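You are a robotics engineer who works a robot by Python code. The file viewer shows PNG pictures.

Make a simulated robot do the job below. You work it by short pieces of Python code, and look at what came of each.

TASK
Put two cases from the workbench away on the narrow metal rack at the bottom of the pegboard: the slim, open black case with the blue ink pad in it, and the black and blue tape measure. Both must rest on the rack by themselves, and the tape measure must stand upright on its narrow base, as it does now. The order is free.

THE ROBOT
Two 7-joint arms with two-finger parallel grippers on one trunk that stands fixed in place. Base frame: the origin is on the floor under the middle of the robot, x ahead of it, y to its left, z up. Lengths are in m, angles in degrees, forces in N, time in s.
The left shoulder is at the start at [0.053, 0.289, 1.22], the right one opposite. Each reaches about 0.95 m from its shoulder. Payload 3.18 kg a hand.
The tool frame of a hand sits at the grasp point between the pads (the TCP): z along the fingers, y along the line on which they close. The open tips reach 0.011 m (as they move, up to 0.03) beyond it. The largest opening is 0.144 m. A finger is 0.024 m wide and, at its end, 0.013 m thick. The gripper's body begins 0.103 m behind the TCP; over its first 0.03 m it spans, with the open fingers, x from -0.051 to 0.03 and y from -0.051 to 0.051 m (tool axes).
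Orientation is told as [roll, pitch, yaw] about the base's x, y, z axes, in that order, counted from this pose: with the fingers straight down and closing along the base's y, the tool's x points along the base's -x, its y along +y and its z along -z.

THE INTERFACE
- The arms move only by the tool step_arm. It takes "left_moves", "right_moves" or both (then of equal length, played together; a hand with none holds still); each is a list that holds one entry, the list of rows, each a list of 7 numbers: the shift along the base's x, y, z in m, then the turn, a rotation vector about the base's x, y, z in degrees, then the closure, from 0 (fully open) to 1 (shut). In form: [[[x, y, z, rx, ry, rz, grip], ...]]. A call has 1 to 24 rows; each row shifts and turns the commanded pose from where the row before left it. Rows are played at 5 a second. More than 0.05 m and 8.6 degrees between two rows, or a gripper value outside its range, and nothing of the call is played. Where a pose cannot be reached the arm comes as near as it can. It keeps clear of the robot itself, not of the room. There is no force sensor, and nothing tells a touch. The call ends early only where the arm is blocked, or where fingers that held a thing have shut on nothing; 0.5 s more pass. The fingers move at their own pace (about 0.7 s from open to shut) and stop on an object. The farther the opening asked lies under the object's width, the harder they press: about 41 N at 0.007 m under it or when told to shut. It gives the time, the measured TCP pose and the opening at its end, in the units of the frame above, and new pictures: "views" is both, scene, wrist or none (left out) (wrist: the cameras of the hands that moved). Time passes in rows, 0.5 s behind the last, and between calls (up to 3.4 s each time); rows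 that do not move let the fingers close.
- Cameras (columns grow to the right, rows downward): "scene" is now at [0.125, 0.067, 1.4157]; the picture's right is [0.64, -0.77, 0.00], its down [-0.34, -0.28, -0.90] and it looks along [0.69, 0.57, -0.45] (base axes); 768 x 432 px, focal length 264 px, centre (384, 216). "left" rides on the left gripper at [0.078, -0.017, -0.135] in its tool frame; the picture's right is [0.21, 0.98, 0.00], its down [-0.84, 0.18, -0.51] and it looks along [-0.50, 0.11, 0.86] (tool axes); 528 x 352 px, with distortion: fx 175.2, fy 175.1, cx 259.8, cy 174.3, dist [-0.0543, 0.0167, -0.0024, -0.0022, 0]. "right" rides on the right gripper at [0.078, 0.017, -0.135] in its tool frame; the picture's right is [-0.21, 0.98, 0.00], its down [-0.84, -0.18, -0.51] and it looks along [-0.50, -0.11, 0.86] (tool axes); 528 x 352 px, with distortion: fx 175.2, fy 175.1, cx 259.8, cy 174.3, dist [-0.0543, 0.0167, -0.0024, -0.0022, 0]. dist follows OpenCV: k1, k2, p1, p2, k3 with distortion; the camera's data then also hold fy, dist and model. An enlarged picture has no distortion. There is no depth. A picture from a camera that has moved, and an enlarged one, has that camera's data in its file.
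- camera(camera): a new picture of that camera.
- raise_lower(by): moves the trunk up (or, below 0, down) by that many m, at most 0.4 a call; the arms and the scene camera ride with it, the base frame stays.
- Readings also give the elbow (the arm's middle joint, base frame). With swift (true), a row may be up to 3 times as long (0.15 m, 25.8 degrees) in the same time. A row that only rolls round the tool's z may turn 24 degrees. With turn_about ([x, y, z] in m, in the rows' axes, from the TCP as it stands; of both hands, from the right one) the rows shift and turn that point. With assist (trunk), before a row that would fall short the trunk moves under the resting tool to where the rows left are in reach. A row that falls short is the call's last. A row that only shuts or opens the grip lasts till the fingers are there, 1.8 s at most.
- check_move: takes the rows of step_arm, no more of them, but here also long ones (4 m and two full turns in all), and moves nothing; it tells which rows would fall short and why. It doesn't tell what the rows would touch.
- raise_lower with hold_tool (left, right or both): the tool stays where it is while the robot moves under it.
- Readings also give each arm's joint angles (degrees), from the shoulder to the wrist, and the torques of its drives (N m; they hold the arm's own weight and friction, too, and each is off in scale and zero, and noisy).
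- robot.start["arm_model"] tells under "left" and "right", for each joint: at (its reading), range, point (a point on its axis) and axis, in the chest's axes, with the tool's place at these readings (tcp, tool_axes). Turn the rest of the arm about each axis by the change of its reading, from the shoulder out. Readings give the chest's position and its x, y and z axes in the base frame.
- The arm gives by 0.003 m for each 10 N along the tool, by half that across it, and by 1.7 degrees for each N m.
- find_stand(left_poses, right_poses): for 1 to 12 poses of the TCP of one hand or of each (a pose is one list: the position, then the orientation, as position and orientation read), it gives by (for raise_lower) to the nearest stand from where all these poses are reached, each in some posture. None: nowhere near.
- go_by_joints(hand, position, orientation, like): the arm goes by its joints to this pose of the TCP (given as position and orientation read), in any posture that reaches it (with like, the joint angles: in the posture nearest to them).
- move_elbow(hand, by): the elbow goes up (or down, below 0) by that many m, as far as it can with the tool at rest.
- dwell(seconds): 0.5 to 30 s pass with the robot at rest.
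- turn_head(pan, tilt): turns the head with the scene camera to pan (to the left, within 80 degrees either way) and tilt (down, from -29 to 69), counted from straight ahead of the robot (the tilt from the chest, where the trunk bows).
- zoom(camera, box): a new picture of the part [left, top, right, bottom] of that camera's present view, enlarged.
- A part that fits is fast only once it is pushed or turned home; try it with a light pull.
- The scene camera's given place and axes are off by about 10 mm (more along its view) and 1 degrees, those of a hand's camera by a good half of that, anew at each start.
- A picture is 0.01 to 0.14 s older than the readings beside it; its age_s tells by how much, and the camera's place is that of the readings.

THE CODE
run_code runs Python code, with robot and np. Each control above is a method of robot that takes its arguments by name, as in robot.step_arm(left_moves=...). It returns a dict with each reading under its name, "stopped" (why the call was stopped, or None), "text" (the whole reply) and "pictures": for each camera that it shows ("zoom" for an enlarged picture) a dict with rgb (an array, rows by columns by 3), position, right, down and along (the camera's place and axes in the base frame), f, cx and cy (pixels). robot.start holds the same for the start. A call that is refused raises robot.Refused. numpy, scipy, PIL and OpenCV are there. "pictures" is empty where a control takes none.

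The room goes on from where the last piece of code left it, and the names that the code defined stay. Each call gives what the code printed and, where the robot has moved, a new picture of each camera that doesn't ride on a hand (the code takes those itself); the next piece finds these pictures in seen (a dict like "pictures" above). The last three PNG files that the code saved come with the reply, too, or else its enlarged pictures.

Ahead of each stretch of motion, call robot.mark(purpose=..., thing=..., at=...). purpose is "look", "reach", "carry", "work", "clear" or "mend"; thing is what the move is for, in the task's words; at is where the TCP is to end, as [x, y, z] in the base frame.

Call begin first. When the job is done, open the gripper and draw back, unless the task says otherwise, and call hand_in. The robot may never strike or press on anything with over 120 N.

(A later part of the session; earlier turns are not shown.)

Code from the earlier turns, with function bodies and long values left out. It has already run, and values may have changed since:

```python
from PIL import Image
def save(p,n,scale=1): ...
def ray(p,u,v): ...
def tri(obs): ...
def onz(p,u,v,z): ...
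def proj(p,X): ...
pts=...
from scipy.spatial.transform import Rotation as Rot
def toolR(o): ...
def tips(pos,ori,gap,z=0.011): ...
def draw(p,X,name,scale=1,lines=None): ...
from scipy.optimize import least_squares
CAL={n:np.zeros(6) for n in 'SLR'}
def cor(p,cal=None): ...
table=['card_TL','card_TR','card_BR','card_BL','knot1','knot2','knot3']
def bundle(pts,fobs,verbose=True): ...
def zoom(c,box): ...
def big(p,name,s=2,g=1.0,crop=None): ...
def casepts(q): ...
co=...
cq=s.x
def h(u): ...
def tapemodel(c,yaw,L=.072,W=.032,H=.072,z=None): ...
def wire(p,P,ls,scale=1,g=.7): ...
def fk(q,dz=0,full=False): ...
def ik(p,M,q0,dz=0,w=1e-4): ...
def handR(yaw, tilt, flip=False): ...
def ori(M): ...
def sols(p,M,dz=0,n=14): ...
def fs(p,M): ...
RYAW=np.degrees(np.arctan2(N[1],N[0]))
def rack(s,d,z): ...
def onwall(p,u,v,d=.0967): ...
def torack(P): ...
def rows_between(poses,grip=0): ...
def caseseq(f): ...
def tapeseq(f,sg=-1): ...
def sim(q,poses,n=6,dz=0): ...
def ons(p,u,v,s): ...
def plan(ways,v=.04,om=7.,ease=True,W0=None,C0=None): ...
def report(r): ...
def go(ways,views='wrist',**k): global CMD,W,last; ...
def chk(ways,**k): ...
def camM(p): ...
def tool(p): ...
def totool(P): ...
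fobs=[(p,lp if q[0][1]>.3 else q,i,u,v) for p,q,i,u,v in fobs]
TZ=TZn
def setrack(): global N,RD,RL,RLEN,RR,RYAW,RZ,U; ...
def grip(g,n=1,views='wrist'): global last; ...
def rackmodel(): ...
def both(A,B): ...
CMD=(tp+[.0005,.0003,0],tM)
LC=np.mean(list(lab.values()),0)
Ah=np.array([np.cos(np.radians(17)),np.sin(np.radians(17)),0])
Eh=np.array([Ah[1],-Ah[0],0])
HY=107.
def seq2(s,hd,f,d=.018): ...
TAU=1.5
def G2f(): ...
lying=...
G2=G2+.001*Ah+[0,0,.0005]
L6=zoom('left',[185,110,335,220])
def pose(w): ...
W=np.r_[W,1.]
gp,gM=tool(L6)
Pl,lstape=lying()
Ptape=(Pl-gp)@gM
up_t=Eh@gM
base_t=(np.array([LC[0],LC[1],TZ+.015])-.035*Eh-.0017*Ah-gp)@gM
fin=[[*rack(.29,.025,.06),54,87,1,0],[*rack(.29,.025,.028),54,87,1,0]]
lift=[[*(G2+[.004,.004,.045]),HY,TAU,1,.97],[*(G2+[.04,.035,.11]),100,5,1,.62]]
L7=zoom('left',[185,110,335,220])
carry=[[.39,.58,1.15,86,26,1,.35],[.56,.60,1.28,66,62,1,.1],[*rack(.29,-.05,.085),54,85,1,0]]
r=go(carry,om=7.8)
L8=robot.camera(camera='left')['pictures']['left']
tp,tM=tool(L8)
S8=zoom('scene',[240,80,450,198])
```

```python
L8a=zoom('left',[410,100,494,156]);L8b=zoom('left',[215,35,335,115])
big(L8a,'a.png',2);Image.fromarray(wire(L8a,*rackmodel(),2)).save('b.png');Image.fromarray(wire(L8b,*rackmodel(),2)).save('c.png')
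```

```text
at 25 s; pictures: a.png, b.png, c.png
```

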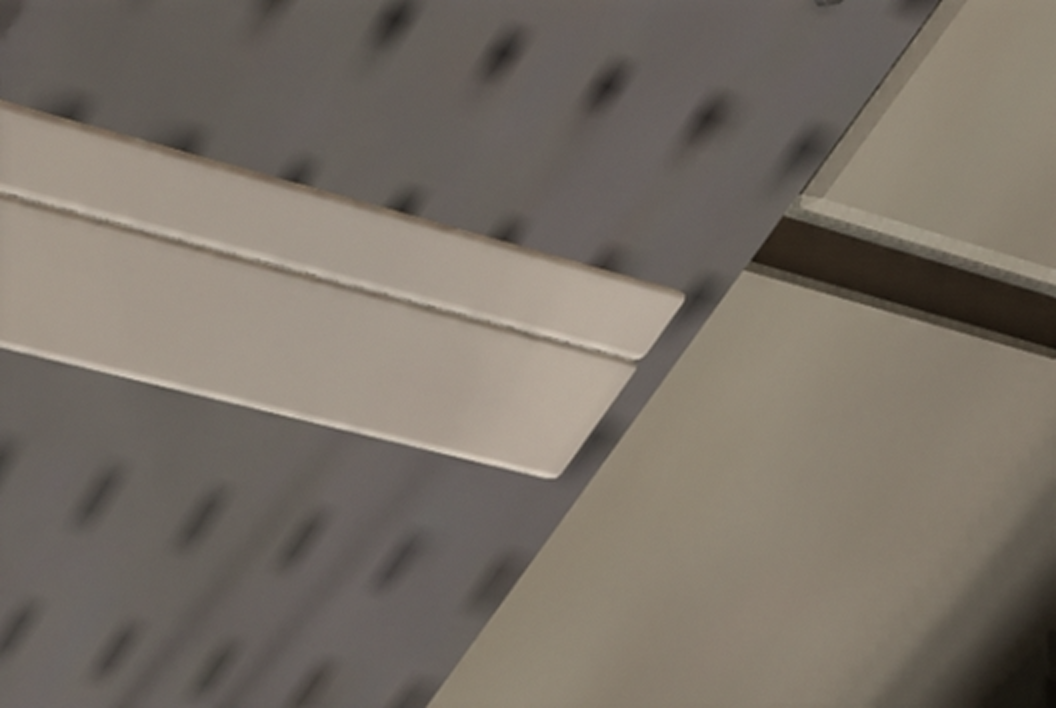

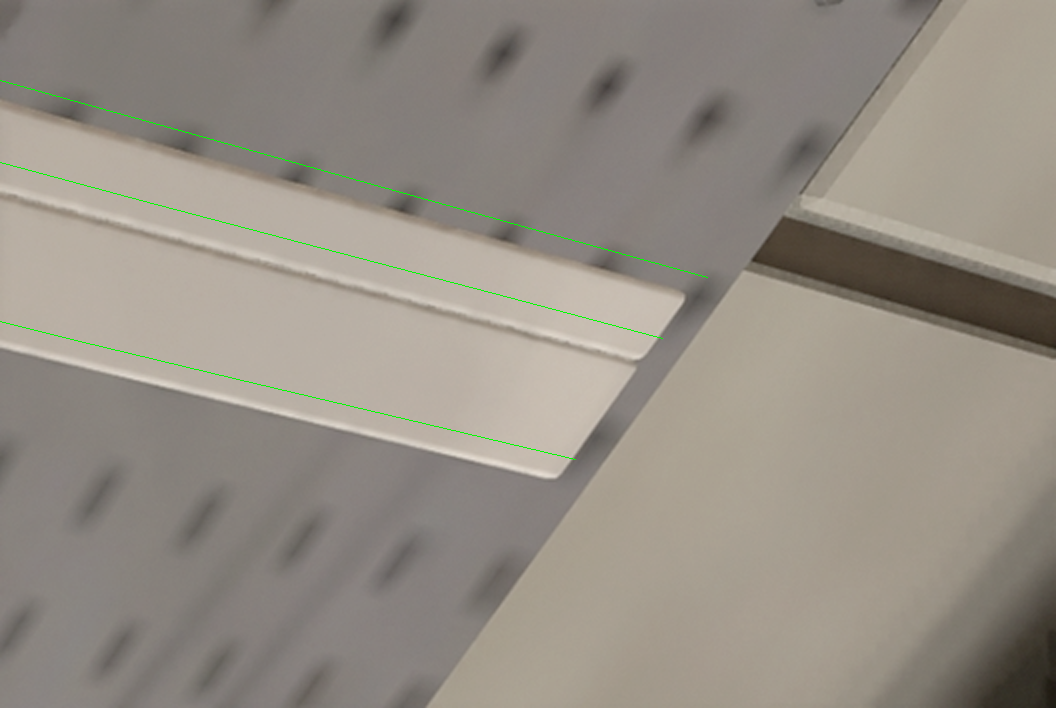

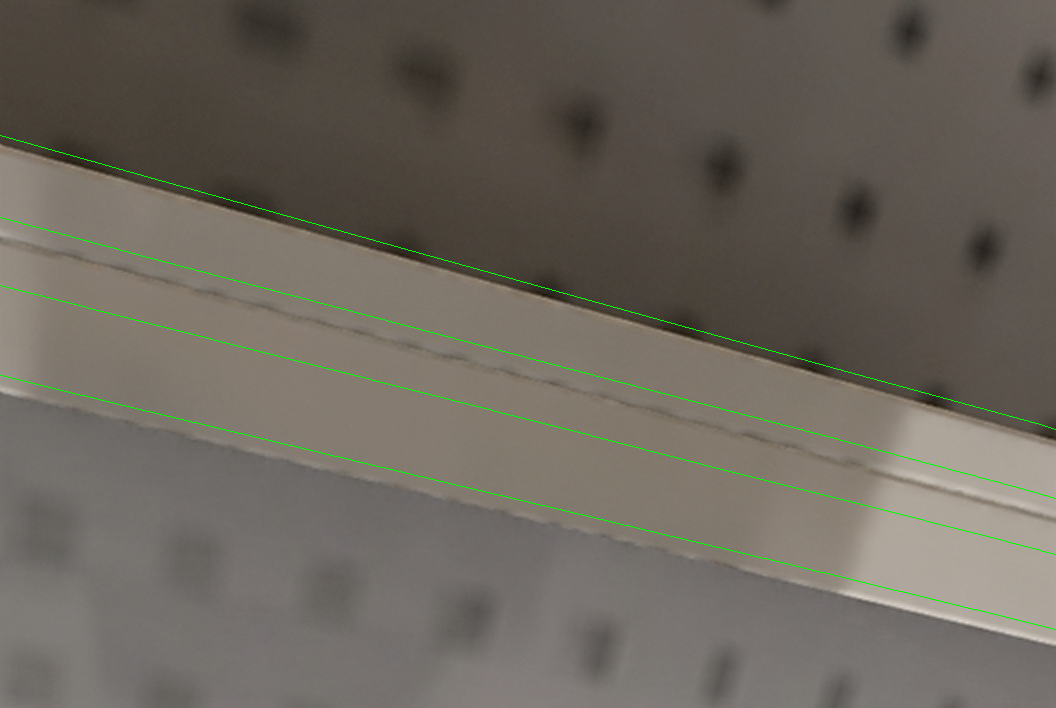

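```python
pts['rackL_top'].append((L8a,h(557),h(480)));pts['rackL_seam'].append((L8a,h(639),h(364)));pts['rackL_bot'].append((L8a,h(689),h(293)))
X,TZ=bundle(pts,fobs,False);setrack()
for u,v in[(528,378),(528,518),(528,291)]: print(torack(onwall(cor(L8b),h(u),h(v),0)))
PH=54;PT=87.5
fin=[[*rack(.29,.018,.068),PH,PT,1,0],[*rack(.29,.027,.05),PH,PT,1,0],[*rack(.29,.027,.036),PH,PT,1,0]]
chk(fin+[[*rack(.29,.027,.030),PH,PT,1,0]],v=.018)
chk(fin+[[*rack(.29,.027,.032),PH,PT,1,0],[*rack(.30,-.04,.045),PH,PT-2,1,0]],v=.018)
```

```text
S [-0.0046  0.0011  0.0211] [0.3558 0.1027 0.4939]
L [0.0027 0.0005 0.0001] [-0.2961 -0.1158  0.231 ]
R [-0.0011  0.0057 -0.001 ] [-0.1259 -0.5973 -0.26  ]
[0.0125 0.001  0.01   0.9015] [0.0003 0.0004 0.0007 0.0007] cost 33.92752300934566 230 2.9010586670455205
[0.4944 0.8722 1.2283] 44.71560842642306 0.5383688101724761 0.0963522797193598
[ 0.2777  0.     -0.0017]
[0.2742 0.     0.0121]
[ 0.2798 -0.     -0.0097]
7 every row is in reach
11 every row is in reach
at 25 s; pictures: scene
```

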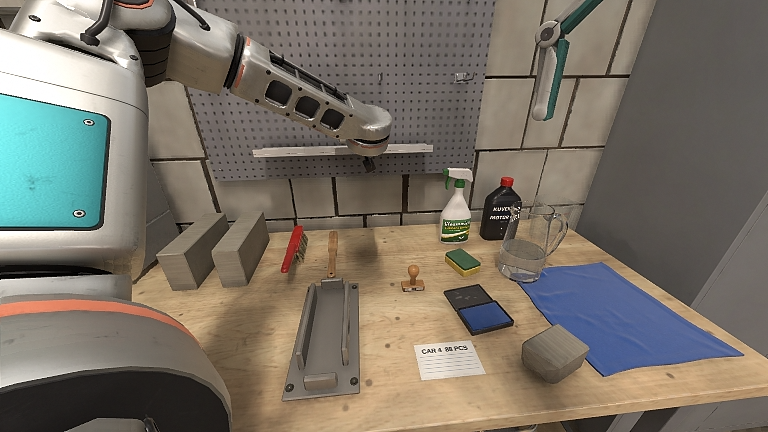

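```python
STOP={}
def skey(p): return (p['cam'],)+tuple(np.round(p['position'],4))+tuple(np.round(p['along'],4))
def cor(p,cal=None,stop=None):
    c=(cal or CAL)[p['cam']]+(STOP if stop is None else stop).get(skey(p),np.zeros(6))
    M=np.stack([p['right'],p['down'],p['along']],1)
    M2=M@Rot.from_rotvec(c[3:]).as_matrix()
    q=dict(p);q['position']=np.array(p['position'])+M@c[:3];q['right'],q['down'],q['along']=M2.T
    return q
lineobs=[(L8b,'seam',h(528),h(378)),(L8b,'top',h(528),h(518)),(L8b,'bot',h(528),h(291))]
def pj(q,P):
    d=P-q['position'];z=d@q['along'];return np.array([q['f']*(d@q['right'])/z+q['cx'],q['f']*(d@q['down'])/z+q['cy']])
def bundle(pts,fobs,verbose=False):
    names=list(pts);keys=sorted({skey(p) for o in pts.values() for p,_,_ in o if p['cam']!='S'})
    X0=np.array([tri([(cor(p),u,v) for p,u,v in pts[k]])[0] for k in names]);nk=22+6*len(keys)
    def res(x):
        cal={n:x[6*i:6*i+6] for i,n in enumerate('SLR')};stop=dict(zip(keys,x[22:nk].reshape(-1,6)))
        w,dg,zt,tz=x[18:22];X=dict(zip(names,x[nk:].reshape(-1,3)));cache={}
        def C(p):
            if id(p) not in cache: cache[id(p)]=cor(p,cal,stop)
            return cache[id(p)]
        r=[]
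        for n in 'SLR':
            s=1 if n=='S' else .6
            r+=list(cal[n][:3]/(np.array([.006,.006,.012])*s))+list(cal[n][3:]/(np.radians(.6)*s))
        for v in stop.values(): r+=list(v[:3]/.0007)+list(v[3:]/np.radians(.12))
        r+=[(w-.012)/.0015,dg/.002,(zt-.011)/.002]
        for k in names:
            for p,u,v in pts[k]: r+=list((pj(C(p),X[k])-[u,v])/(p['f']*(0.002 if 'pad' in k or 'lid' in k or 'screw' in k else 0.0012)))
        for p,(pos,o,gap),i,u,v in fobs:
            if p['cam']=='S': P0,M=np.array(pos),toolR(o)
            elif p['cam']=='L': P0,M=tool(p)
            else: M=toolR(o);P0=p['position']-M@[.078,.017,-.135]
            P=P0+M@np.array([(-1,1)[i%2]*w,(-1,1)[i//2]*(gap/2+dg),zt])
            r+=list((pj(cor(p,cal,{}),P)-[u,v])/(p['f']*0.005))
        for k in table: r.append((X[k][2]-tz)/.0005)
        for s in('top','bot','seam','back'): r.append((X['rackL_'+s][2]-X['rackR_'+s][2])/.0003)
        for s in 'LR':
            r+=list((X[f'rack{s}_top'][:2]-X[f'rack{s}_bot'][:2])/.001)
            r.append((X[f'rack{s}_seam'][2]-X[f'rack{s}_back'][2])/.001)
        for p,s,u,v in lineobs:
            o,d=ray(C(p),u,v);n=np.cross(X['rackL_'+s]-o,X['rackR_'+s]-o);r.append(n@d/np.linalg.norm(n)/.0012)
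        return np.array(r)
    x0=np.r_[np.concatenate([CAL[n] for n in 'SLR']),.012,0,.011,.9,np.zeros(6*len(keys)),X0.ravel()]
    s=least_squares(res,x0,x_scale=0.01,loss='soft_l1',f_scale=2,max_nfev=25);x=s.x
    Cv=np.sqrt(np.diag(np.linalg.inv(s.jac.T@s.jac)))
    for i,n in enumerate('SLR'): CAL[n]=x[6*i:6*i+6];print(n,CAL[n][:3],np.degrees(CAL[n][3:]))
    STOP.clear();STOP.update(zip(keys,x[22:nk].reshape(-1,6)))
    print(x[18:22],Cv[18:22],'cost',s.cost,len(s.fun),np.abs(s.fun).max())
    X=dict(zip(names,x[nk:].reshape(-1,3)))
    for k,c in zip(names,Cv[nk:].reshape(-1,3)):
        if verbose or 'rack' in k: print(k,X[k],c)
    return X,x[21]
X,TZ=bundle(pts,fobs);setrack()
tp,tM=tool(L7);c7=cor(L7,stop={})
obj=np.array([X['lab%d'%i] for i in(1,2,3,4)]);obj-=obj.mean(0);obj=np.c_[obj@Ah,obj@Eh,np.zeros(4)]
uv=h(np.array([(392,328),(370,473),(631,515),(672,377)],float))
def rr(x):
    Rm=Rot.from_rotvec(x[3:]).as_matrix()@np.array([[0,1,0],[-1,0,0],[0,0,1.]]).T
    return np.r_[(proj(c7,(obj@Rm.T+x[:3])@tM.T+tp)-uv).ravel(),x[3]*50,(x[4]+.03)*50]
s=least_squares(rr,np.zeros(6));print('label in tool',s.x[:3],np.degrees(s.x[3:]),np.abs(s.fun).max())
```

```text
S [-0.0042  0.0008  0.0229] [ 0.2527 -0.0706  0.4307]
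L [ 0.0025 -0.0002  0.0008] [-0.2616  0.0455  0.0114]
R [-0.0012  0.0059  0.0005] [-0.0801 -0.3747 -0.3137]
[0.0125 0.0011 0.0113 0.9011] [0.0003 0.0005 0.001  0.0013] cost 29.06672369933152 269 2.4875976103591197
rackL_top [0.4937 0.876  1.2396] [0.0009 0.0019 0.0009]
rackL_bot [0.4939 0.8765 1.2177] [0.0009 0.002  0.001 ]
rackL_seam [0.494  0.8755 1.2258] [0.0009 0.002  0.001 ]
rackL_back [0.5625 0.9445 1.2255] [0.0013 0.0028 0.0012]
rackR_top [0.8769 0.495  1.2396] [0.0031 0.0027 0.0009]
rackR_bot [0.8774 0.4952 1.2177] [0.0031 0.0028 0.001 ]
rackR_seam [0.876  0.494  1.2258] [0.0032 0.0028 0.001 ]
rackR_back [0.9445 0.5624 1.2255] [0.004  0.0036 0.0012]
[0.494  0.8755 1.2258] 45.03573110176182 0.5399254232587174 0.09703263452684122
label in tool [-0.0025  0.0016  0.0004] [ 0.1861 -1.6603 -0.7753] 0.26554070995484835
at 25 s; pictures: none, as the robot has not moved
```

```python
fin=[[*rack(.29,.016,.068),PH,PT,1,0],[*rack(.29,.027,.048),PH,PT,1,0],[*rack(.29,.027,.0325),PH,PT,1,0]]
rows,out=plan(fin,v=.014);t=robot.check_move(left_moves=[rows])['text'];print(len(rows),t)
if 'every row' in t:
    robot.mark(purpose='carry',thing='black and blue tape measure',at=[float(x) for x in fin[-1][:3]])
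    r=go(fin,v=.014)
    L9=zoom('left',[185,110,335,220]);tp,tM=tool(L9);print(tp-CMD[0],torack(tp))
    Image.fromarray(wire(L9,*both(rackmodel(),(Ptape@tM.T+tp,lstape)),2)).save('a.png');big(r['pictures']['left'],'b.png',2)
    R9=zoom('right',[438,160,528,220]);big(R9,'c.png',2)
```

```text
9 every row is in reach
t 27.1 stopped None pos [0.7193, 0.6894, 1.2611] ori [6.7, -87.9, 47.4] gap 0.0718 
 q [-40.1, 146.0, 7.4, 85.2, -163.8, 73.4, -74.6] tq [17.14, 9.88, 5.32, -5.24, -0.66, 0.25, 0.29] el [0.2736, 0.4878, 1.4302]
 err [ 0.001  -0.0003  0.0028] [ 0.4792 -0.045   0.0947]
[-0.0005 -0.0016  0.0018] [0.2908 0.0255 0.0343]
at 27 s; pictures: scene, a.png, b.png, c.png
```

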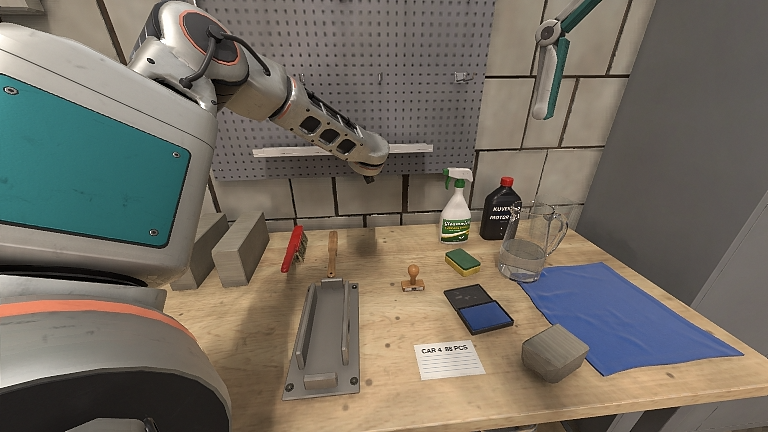

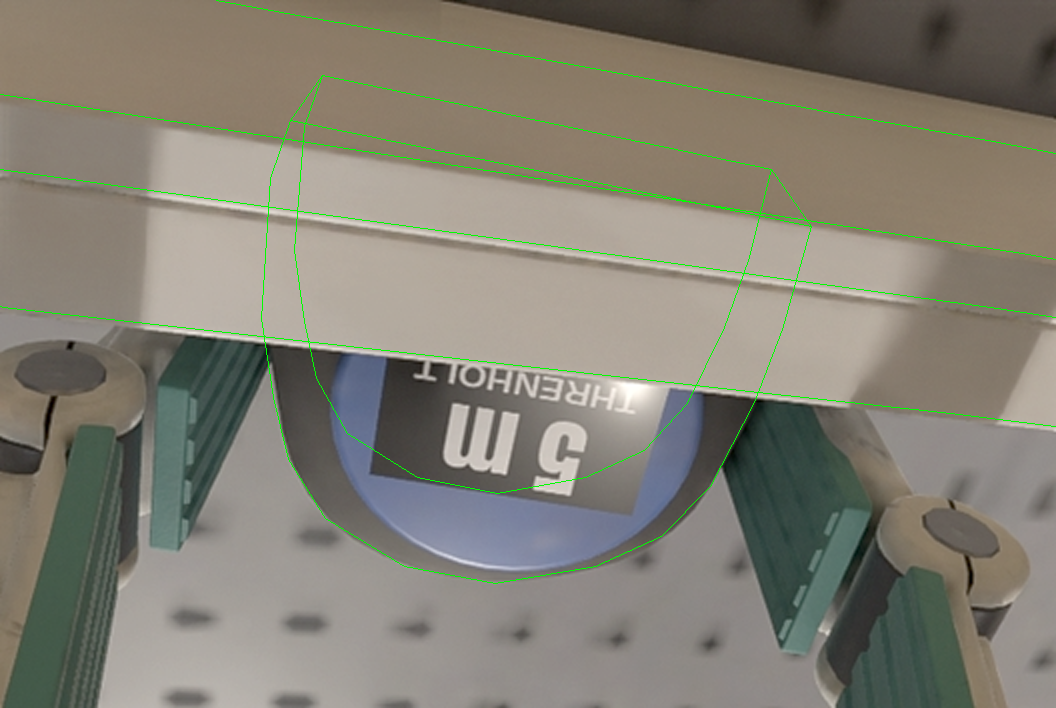

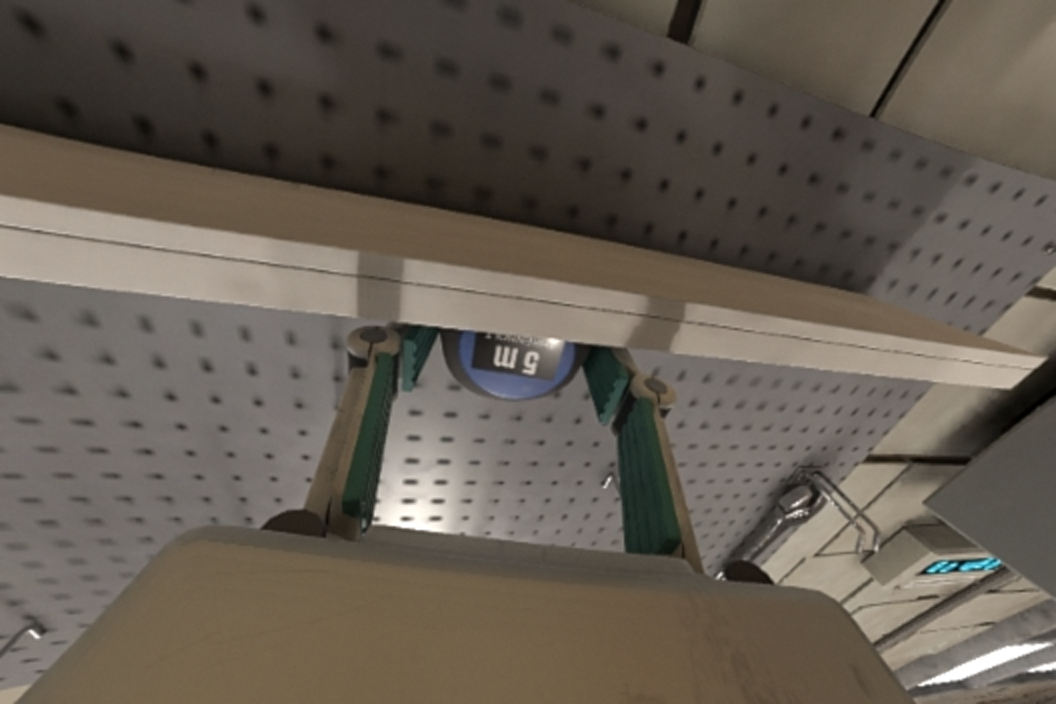

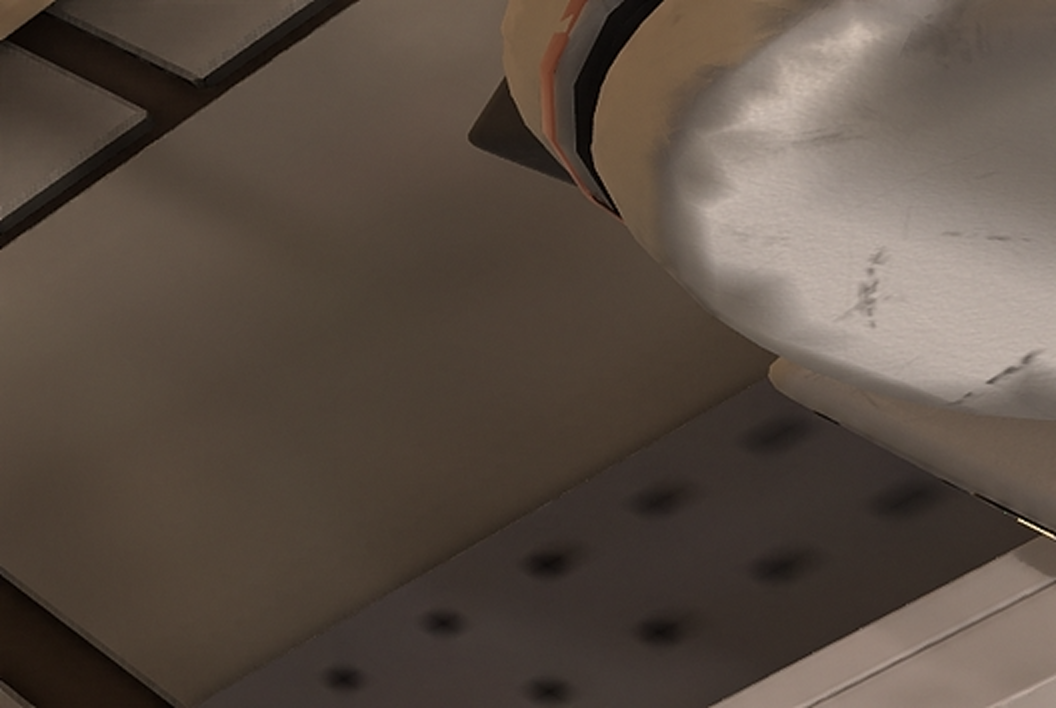

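```python
back=CMD[0]-CMD[1][:,2]*.10+[0,0,.02]
robot.mark(purpose='clear',thing='black and blue tape measure',at=[float(x) for x in back])
r=robot.step_arm(left_moves=[[[0,0,0,0,0,0,.47],[0,0,0,0,0,0,.30]]],views='none');W[5]=.30;last=r;report(r)
L10=zoom('left',[185,110,335,220]);tp,tM=tool(L10);print(tp-CMD[0],torack(tp));big(L10,'a.png',2)
def r_(q):
    P=casepts(q)
    return np.concatenate([(proj(cor(p),P[k])[0]-[h(u),h(v)])/p['f']*700 for p,k,u,v in co])
s=least_squares(r_,cq,x_scale=.01);cq=s.x;print(cq,np.degrees(cq[2]),np.abs(s.fun).max());CY=np.degrees(cq[2])-90
for f in(0,1):
  for sc in (.125,.14):
    for rt in(36,39):
        seq=[[*back,PH,PT-4,.3,0],[.60,.44,1.2,15,65,.3,f*.5],[.615,.215,1.0,CY,45,.3,f],[.635,.198,.933,CY,45,.3,f],[.63,.2,1.0,CY,45,.3,f],[.56,.5,1.27,10,44,.3,f],[*rack(sc,-.08,.10),RYAW,43,.3,f],[*rack(sc,.032,.075),RYAW,rt+2,.3,f],[*rack(sc,.034,.04),RYAW,rt,.3,f],[*rack(sc,.02,.075),RYAW,rt+2,.3,f]]
        print(f,sc,rt,robot.check_move(left_moves=[rows_between([CMD]+[pose(w) for w in seq],.3)])['text'][:140])
  sim(np.array(last['left_joint angles']),[CMD]+[pose(w) for w in seq])
```

```text
t 28.4 stopped None pos [0.7198, 0.6897, 1.2589] ori [0.8, -87.5, 53.3] gap 0.1012 
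 q [-40.0, 145.9, 7.6, 85.2, -163.4, 73.2, -74.7] tq [18.85, 10.58, 5.67, -6.62, -1.11, 0.44, 0.1] el [0.2736, 0.4878, 1.4302]
 err [ 0.0015 -0.      0.0006] [0.0207 0.0281 0.0992]
[ 0.0001 -0.0026 -0.0003] [0.2919 0.0252 0.0322]
[0.643  0.1919 0.9518 0.1085 0.0708 0.0143 0.0066 0.1078] 54.534140842134455 1.6508156208751985
0 0.125 36 left hand would fall short: row 8, 9 (row 8: joint 7 at its end (1 is at the shoulder); short by 0.01 m and 1.0 degrees; another posture of 
0 0.125 39 every row is in reach
0 0.14 36 left hand would fall short: row 8, 9 (row 8: joint 7 at its end (1 is at the shoulder); short by 0.006 m and 0.0 degrees; another posture of
0 0.14 39 every row is in reach
[0.66 0.61 1.28] [ -28.  146.   11.  103. -161.   87.  -83.] el [0.23 0.49 1.47] wr [0.51 0.41 1.31] 0.008
[0.6  0.44 1.2 ] [ -12.  129.   12.  130. -156.   60.  -91.] el [0.13 0.57 1.44] wr [0.38 0.38 1.31] 0.0
[0.62 0.22 1.  ] [ -47.  143.   25.  117. -150.   13.  -94.] el [0.29 0.5  1.4 ] wr [0.47 0.32 1.18] 0.0
[0.64 0.2  0.93] [ -62.  143.   33.  110. -159.   19.  -94.] el [0.33 0.5  1.33] wr [0.49 0.3  1.11] 0.0
[0.63 0.2  1.  ] [ -49.  146.   27.  114. -148.   13.  -95.] el [0.31 0.48 1.4 ] wr [0.49 0.3  1.18] 0.0
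[0.56 0.5  1.27] [   6.  141.   -2.  112.  -77.   44. -155.] el [0.06 0.52 1.5 ] wr [0.39 0.47 1.45] 0.001
[0.54 0.72 1.33] [  -1.  145.  -13.   85.  -77.   58. -153.] el [0.09 0.5  1.51] wr [0.42 0.6  1.51] 0.0
[0.62 0.8  1.3 ] [ -26.  138.   -1.   53.  -70.   64. -171.] el [0.2  0.53 1.45] wr [0.5  0.68 1.49] 0.0
[0.62 0.8  1.27] [ -27.  137.   -1.   55.  -70.   62. -170.] el [0.2  0.54 1.44] wr [0.51 0.69 1.46] 0.0
[0.61 0.79 1.3 ] [ -22.  139.   -2.   58.  -72.   63. -168.] el [0.19 0.53 1.46] wr [0.49 0.67 1.49] 0.0
1 0.125 36 every row is in reach
1 0.125 39 every row is in reach
1 0.14 36 every row is in reach
1 0.14 39 every row is in reach
[0.66 0.61 1.28] [ -28.  146.   11.  103. -161.   87.  -83.] el [0.23 0.49 1.47] wr [0.51 0.41 1.31] 0.008
[0.6  0.44 1.2 ] [ -30.  110.   39.  130. -160.   78.  -27.] el [0.15 0.62 1.33] wr [0.38 0.38 1.31] 0.0
[0.62 0.22 1.  ] [ -65.  127.   52.  117. -126.   34.   37.] el [0.28 0.57 1.3 ] wr [0.47 0.32 1.18] 0.0
[0.64 0.2  0.93] [ -65.  140.   38.  110. -150.   21.   73.] el [0.33 0.51 1.32] wr [0.49 0.3  1.11] 0.0
[0.63 0.2  1.  ] [ -51.  143.   30.  114. -138.   16.   72.] el [0.3  0.5  1.39] wr [0.49 0.3  1.18] 0.0
[0.56 0.5  1.27] [  6. 140.  -1. 112. -79.  46.  26.] el [0.06 0.53 1.5 ] wr [0.39 0.47 1.45] 0.001
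[0.54 0.72 1.33] [ -1. 144. -12.  85. -79.  59.  28.] el [0.09 0.51 1.51] wr [0.42 0.6  1.51] 0.0
[0.62 0.8  1.3 ] [-26. 138.  -0.  53. -71.  64.   9.] el [0.2  0.53 1.45] wr [0.5  0.68 1.49] 0.0
[0.62 0.8  1.27] [-27. 137.  -0.  55. -70.  63.  10.] el [0.2  0.54 1.44] wr [0.51 0.69 1.46] 0.0
[0.61 0.79 1.3 ] [-22. 139.  -2.  58. -72.  63.  12.] el [0.19 0.53 1.46] wr [0.49 0.67 1.49] 0.0
at 28 s; pictures: scene, a.png
```

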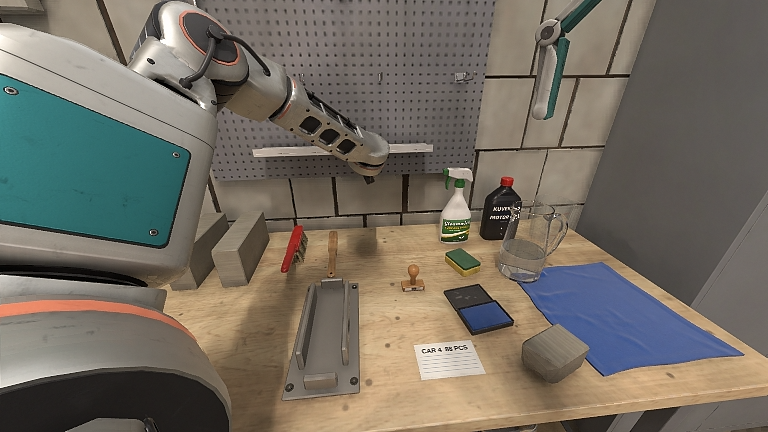

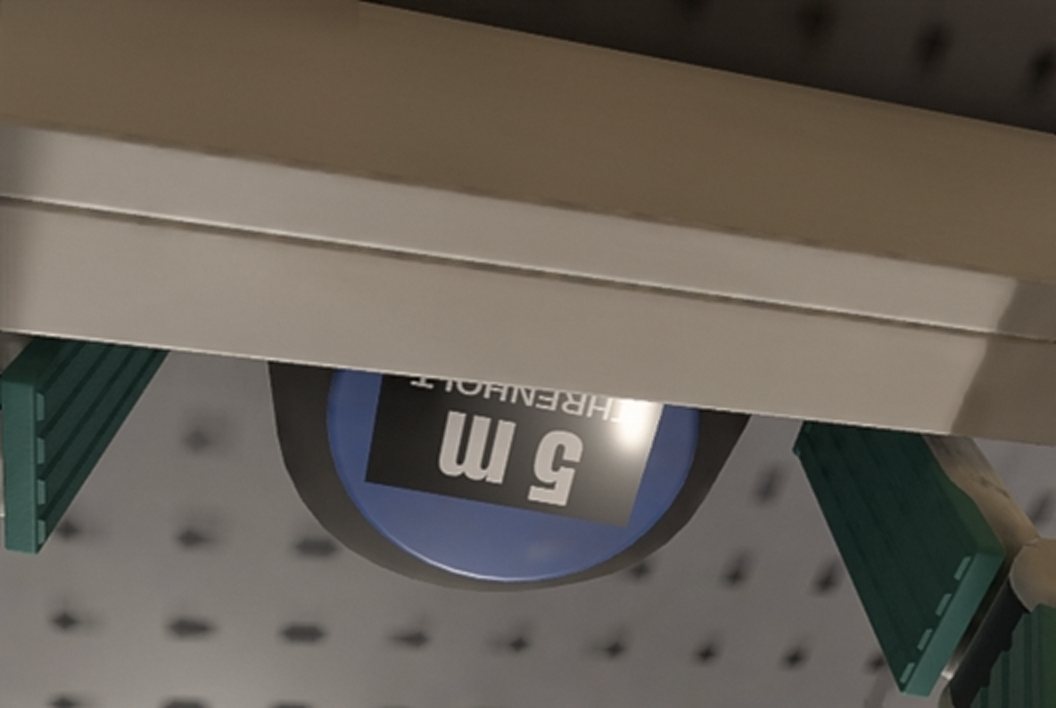

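```python
CT=46.
def casegrasp(zc,near=.006):
    M=handR(CY,CT,0);hd=np.array([np.cos(np.radians(CY)),np.sin(np.radians(CY)),0])
    return np.array([cq[0],cq[1],TZ+zc])-near*hd-M@np.array([.0125,0,.028])
CG=casegrasp(.004);print(CG)
out1=[[*(CMD[0]-CMD[1][:,2]*.06+[0,0,.012]),PH,PT-1,.3,0]]
way=[[*(CMD[0]-CMD[1][:,2]*.12+[0,0,.02]),PH-4,PT-7,.3,0],[.60,.44,1.2,15,63,.35,0],[.615,.25,1.06,CY+8,CT+2,.39,0],[*(CG+[0,0,.035]),CY,CT,.39,0]]
chk(out1+way)
r=go(out1,v=.02,views='none')
if not r['stopped']:
    robot.mark(purpose='reach',thing='open black case with the blue ink pad',at=[float(x) for x in CG])
    r=go(way,v=.04)
def casemodel():
    P=casepts(cq);ks=list(P);i=ks.index
    ls=[(i(a),i(b)) for a,b in[('FLt','FRt'),('FRt','BRt'),('BRt','BLt'),('BLt','FLt'),('FLb','FRb'),('FLb','ELb'),('FLb','FLt'),('FRb','FRt'),('BLb','BLt'),('ELt','ERt'),('ELt','ELb')]]
    return np.array([P[k] for k in ks]),ls
L11=zoom('left',[165,70,375,210]);tp,tM=tool(L11);print(tp-CMD[0],ori(tM))
Image.fromarray(wire(L11,*casemodel(),2)).save('a.png');big(L11,'b.png',2,.7)
S11=zoom('scene',[300,105,400,161]);big(S11,'c.png',1,.8)
```

```text
[0.6287 0.2021 0.9335]
20 every row is in reach
t 29.9 stopped None pos [0.6816, 0.6403, 1.2731] ori [3.7, -86.7, 50.1] gap 0.1012 
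 q [-32.9, 146.6, 8.2, 97.3, -164.5, 82.1, -77.9] tq [17.91, 10.54, 6.27, -5.92, -1.18, 0.47, 0.08] el [0.2471, 0.483, 1.4581]
 err [-0.0014 -0.0009  0.0002] [ 0.2926  0.0501 -0.2065]
t 34.1 stopped None pos [0.6276, 0.2028, 0.9676] ori [-0.1, -46.1, -35.4] gap 0.0892 
 q [-59.0, 138.1, 35.9, 113.6, -146.2, 20.4, -109.2] tq [17.52, 4.3, 9.58, -1.67, -0.48, -0.17, 0.14] el [0.3109, 0.5189, 1.3418]
 err [-0.0011  0.0007 -0.0009] [-0.1145 -0.0412 -0.0061]
[-0.0011 -0.0011 -0.001 ] [ -0.199  -45.9666 -35.4356]
at 34 s; pictures: scene, a.png, b.png, c.png
```

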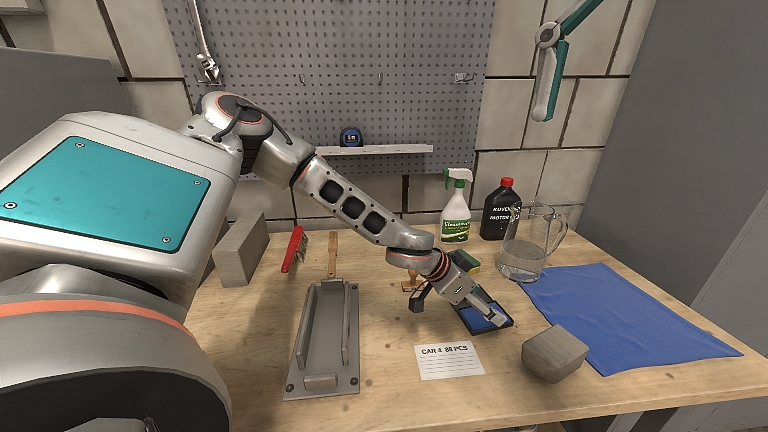

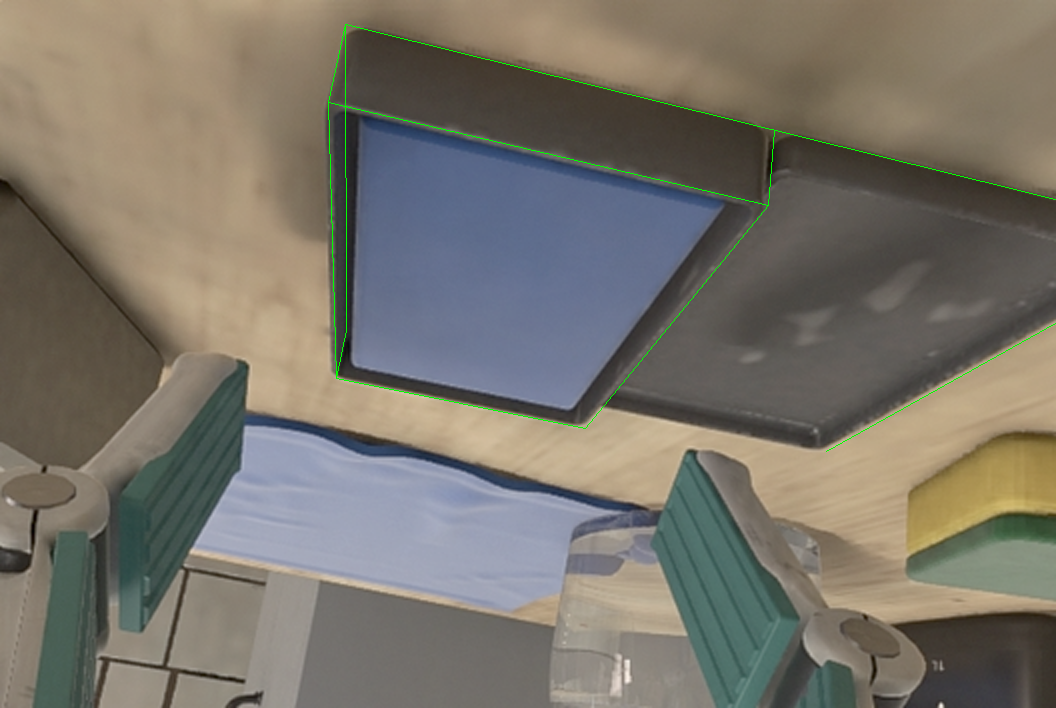

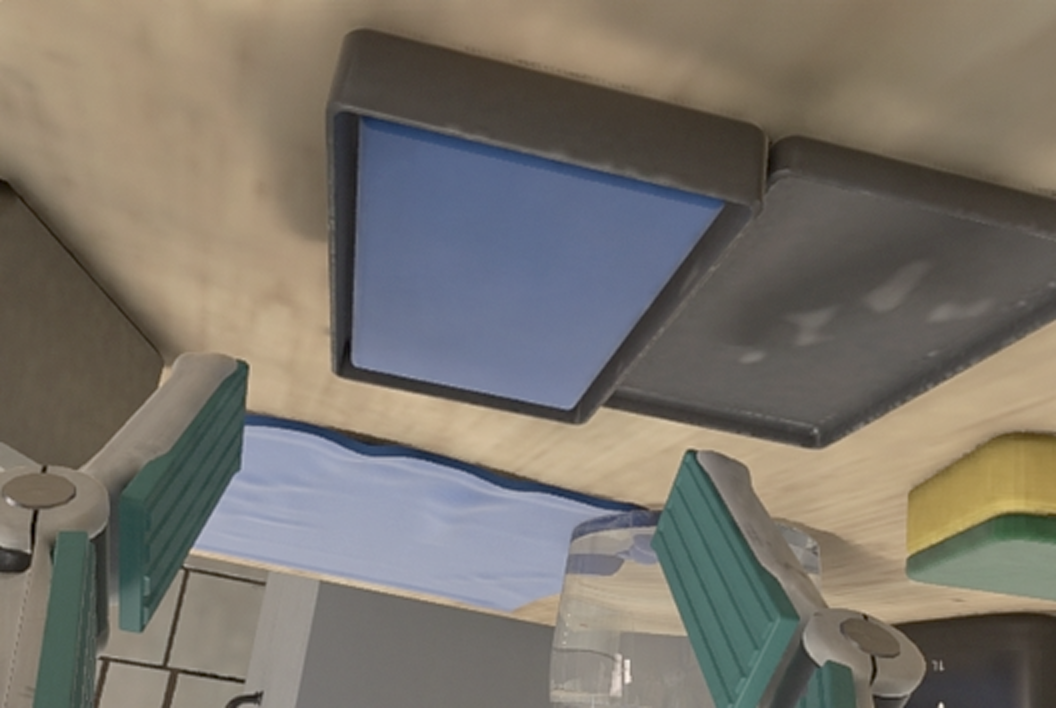

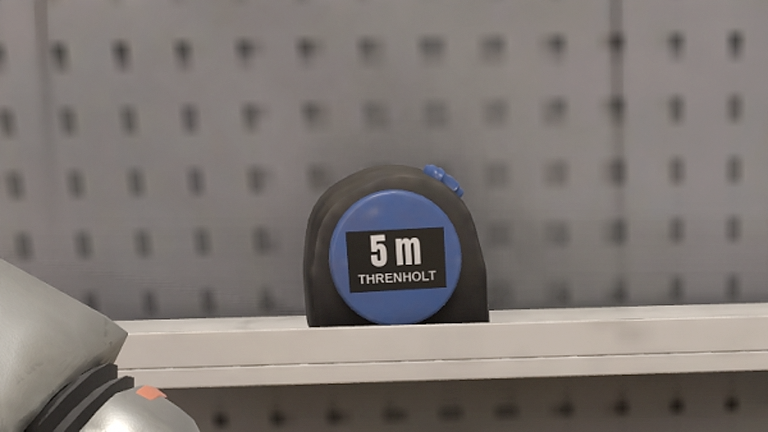

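```python
aC=np.array([np.cos(cq[2]),np.sin(cq[2]),0]);bC=np.array([aC[1],-aC[0],0]);c0=np.array([cq[0],cq[1],TZ])
def tocase(P): P=P-c0;return np.array([P@aC,P@bC,P[2]])
for sx,a in[(1,(248,360)),(-1,(241,470)),(1,(688,448)),(-1,(651,542))]:
    o,d=ray(cor(L11),h(a[0]),h(a[1]));o=totool(o);d=tM.T@d;Q=o+d*(sx*.0125-o[0])/d[0];print(Q,tocase(tp+tM@Q))
print(tocase(tp+tM@[.0125,0,.028]))
S11b=zoom('scene',[420,270,540,338]);big(S11b,'a.png',2,.7)
print(proj(cor(S11b),[tp+tM@[sx*.0125,-.0446,.0265] for sx in(1,-1)])*2)
```

```text
[ 0.0125 -0.0457  0.0268] [-0.0473 -0.0072  0.0389]
[-0.0125 -0.0453  0.0274] [-0.047   0.0106  0.0565]
[0.0125 0.0452 0.0268] [ 0.0436 -0.007   0.0387]
[-0.0125  0.0459  0.0294] [0.0442 0.0122 0.0549]
[-0.0016 -0.0062  0.038 ]
[[ 977.445   674.6297]
 [1085.0317  576.8281]]
at 34 s; pictures: a.png
```

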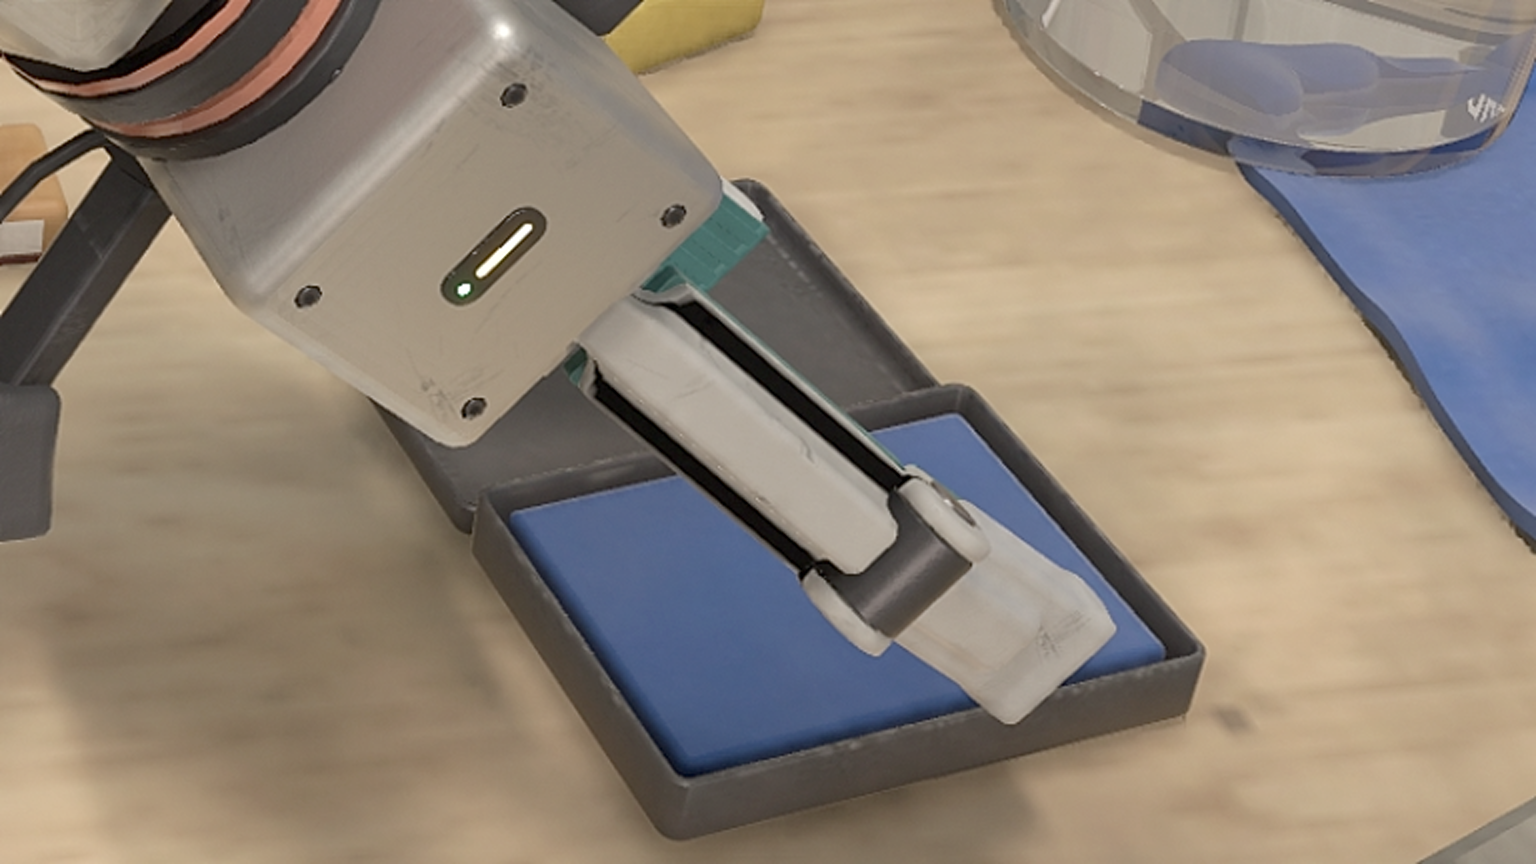

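```python
CG=CMD[0]+aC*.0017+[0,0,-.0345]
robot.mark(purpose='reach',thing='open black case with the blue ink pad',at=[float(x) for x in CG])
r=go([[*CG,CY,CT,.39,0]],v=.012,views='none')
L12=zoom('left',[165,100,375,240]);tp,tM=tool(L12);print(tp-CMD[0],ori(tM),tocase(tp+tM@[.0125,0,.0268]))
Image.fromarray(wire(L12,*casemodel(),2)).save('a.png');big(L12,'b.png',2,.7)
```

```text
t 35.4 stopped None pos [0.6296, 0.2043, 0.9349] ori [-0.1, -46.1, -35.4] gap 0.0892 
 q [-66.0, 136.7, 39.5, 111.8, -152.3, 22.1, -108.2] tq [17.97, 4.6, 9.5, -0.8, -0.48, -0.22, 0.11] el [0.319, 0.5234, 1.3087]
 err [-0.0001  0.0008  0.0009] [-0.1145 -0.0412 -0.0061]
[-0.0011 -0.0009 -0.0011] [  0.043  -45.9482 -35.6299] [ 0.0003 -0.0073  0.0042]
at 35 s; pictures: scene, a.png, b.png
```

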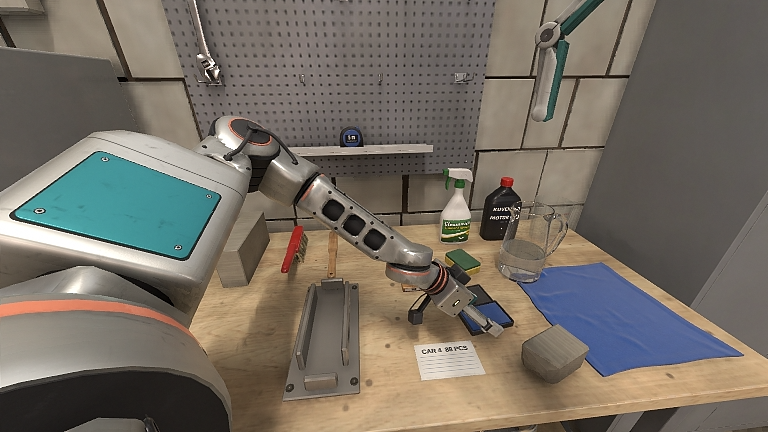

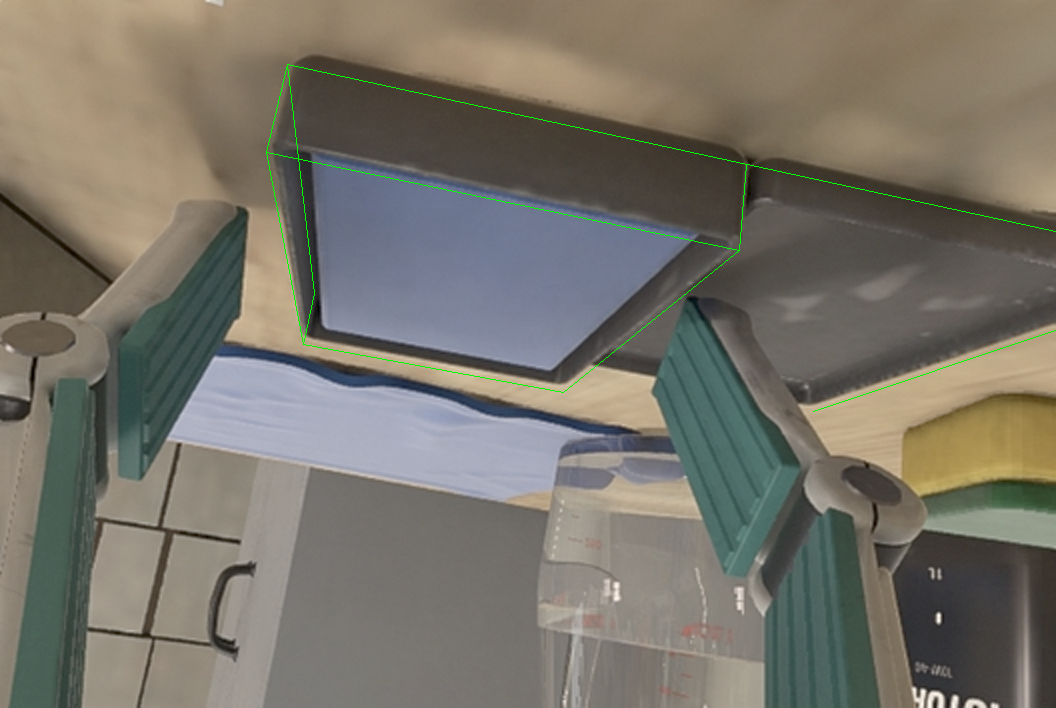

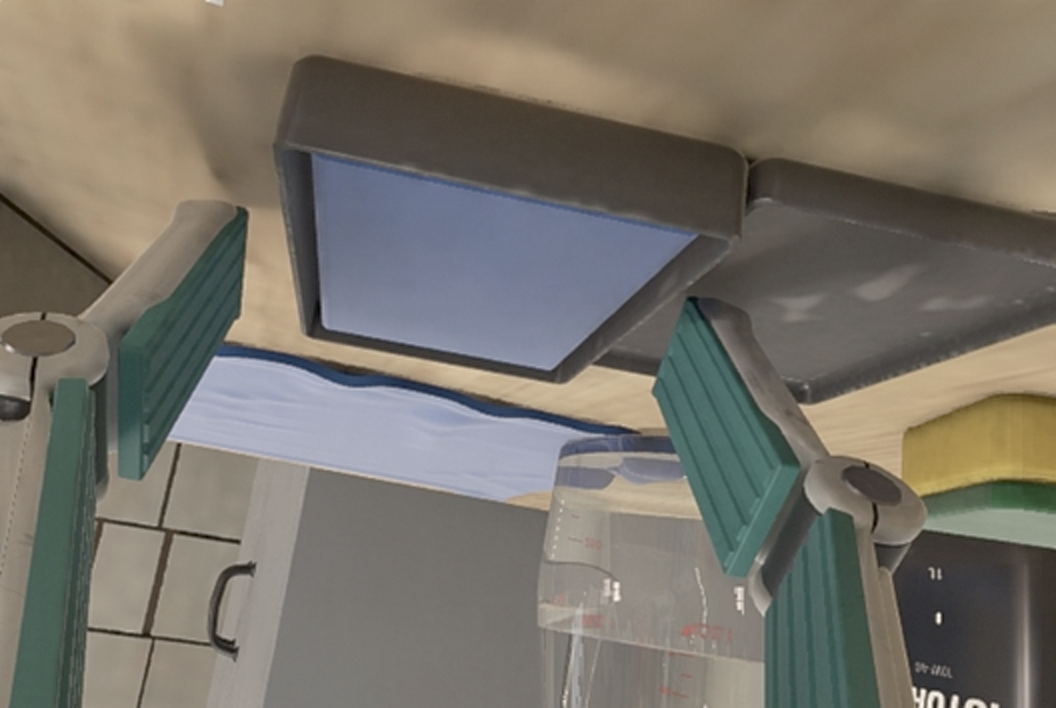

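```python
r=robot.step_arm(left_moves=[[[0.0003,0.0004,-.0015,0,0,0,.46],[0,0,0,0,0,0,.53],[0,0,0,0,0,0,1.]]],views='none')
W[:3]+=[.0003,.0004,-.0015];W[5]=1.;CMD=pose(W);last=r;report(r)
L13=zoom('left',[165,100,375,240]);tp,tM=tool(L13);print(tp-CMD[0],ori(tM),tocase(tp+tM@[.0125,0,.028]))
Image.fromarray(wire(L13,*casemodel(),2)).save('a.png');big(L13,'b.png',2,.7)
S13=zoom('scene',[430,280,540,342]);big(S13,'c.png',2,.7)
```

```text
t 36.2 stopped None pos [0.6304, 0.203, 0.9326] ori [-0.1, -46.0, -35.4] gap 0.076 
 q [-66.3, 136.7, 39.7, 111.7, -152.6, 22.2, -108.2] tq [17.73, 3.68, 9.34, -0.42, -0.58, -0.06, 0.07] el [0.3178, 0.5227, 1.3067]
 err [ 0.0004 -0.0009  0.0001] [-0.0566  0.0403 -0.0061]
[-0.0012 -0.001  -0.001 ] [  0.0259 -45.9795 -35.5112] [ 0.0007 -0.0064  0.0019]
at 36 s; pictures: scene, a.png, b.png, c.png
```

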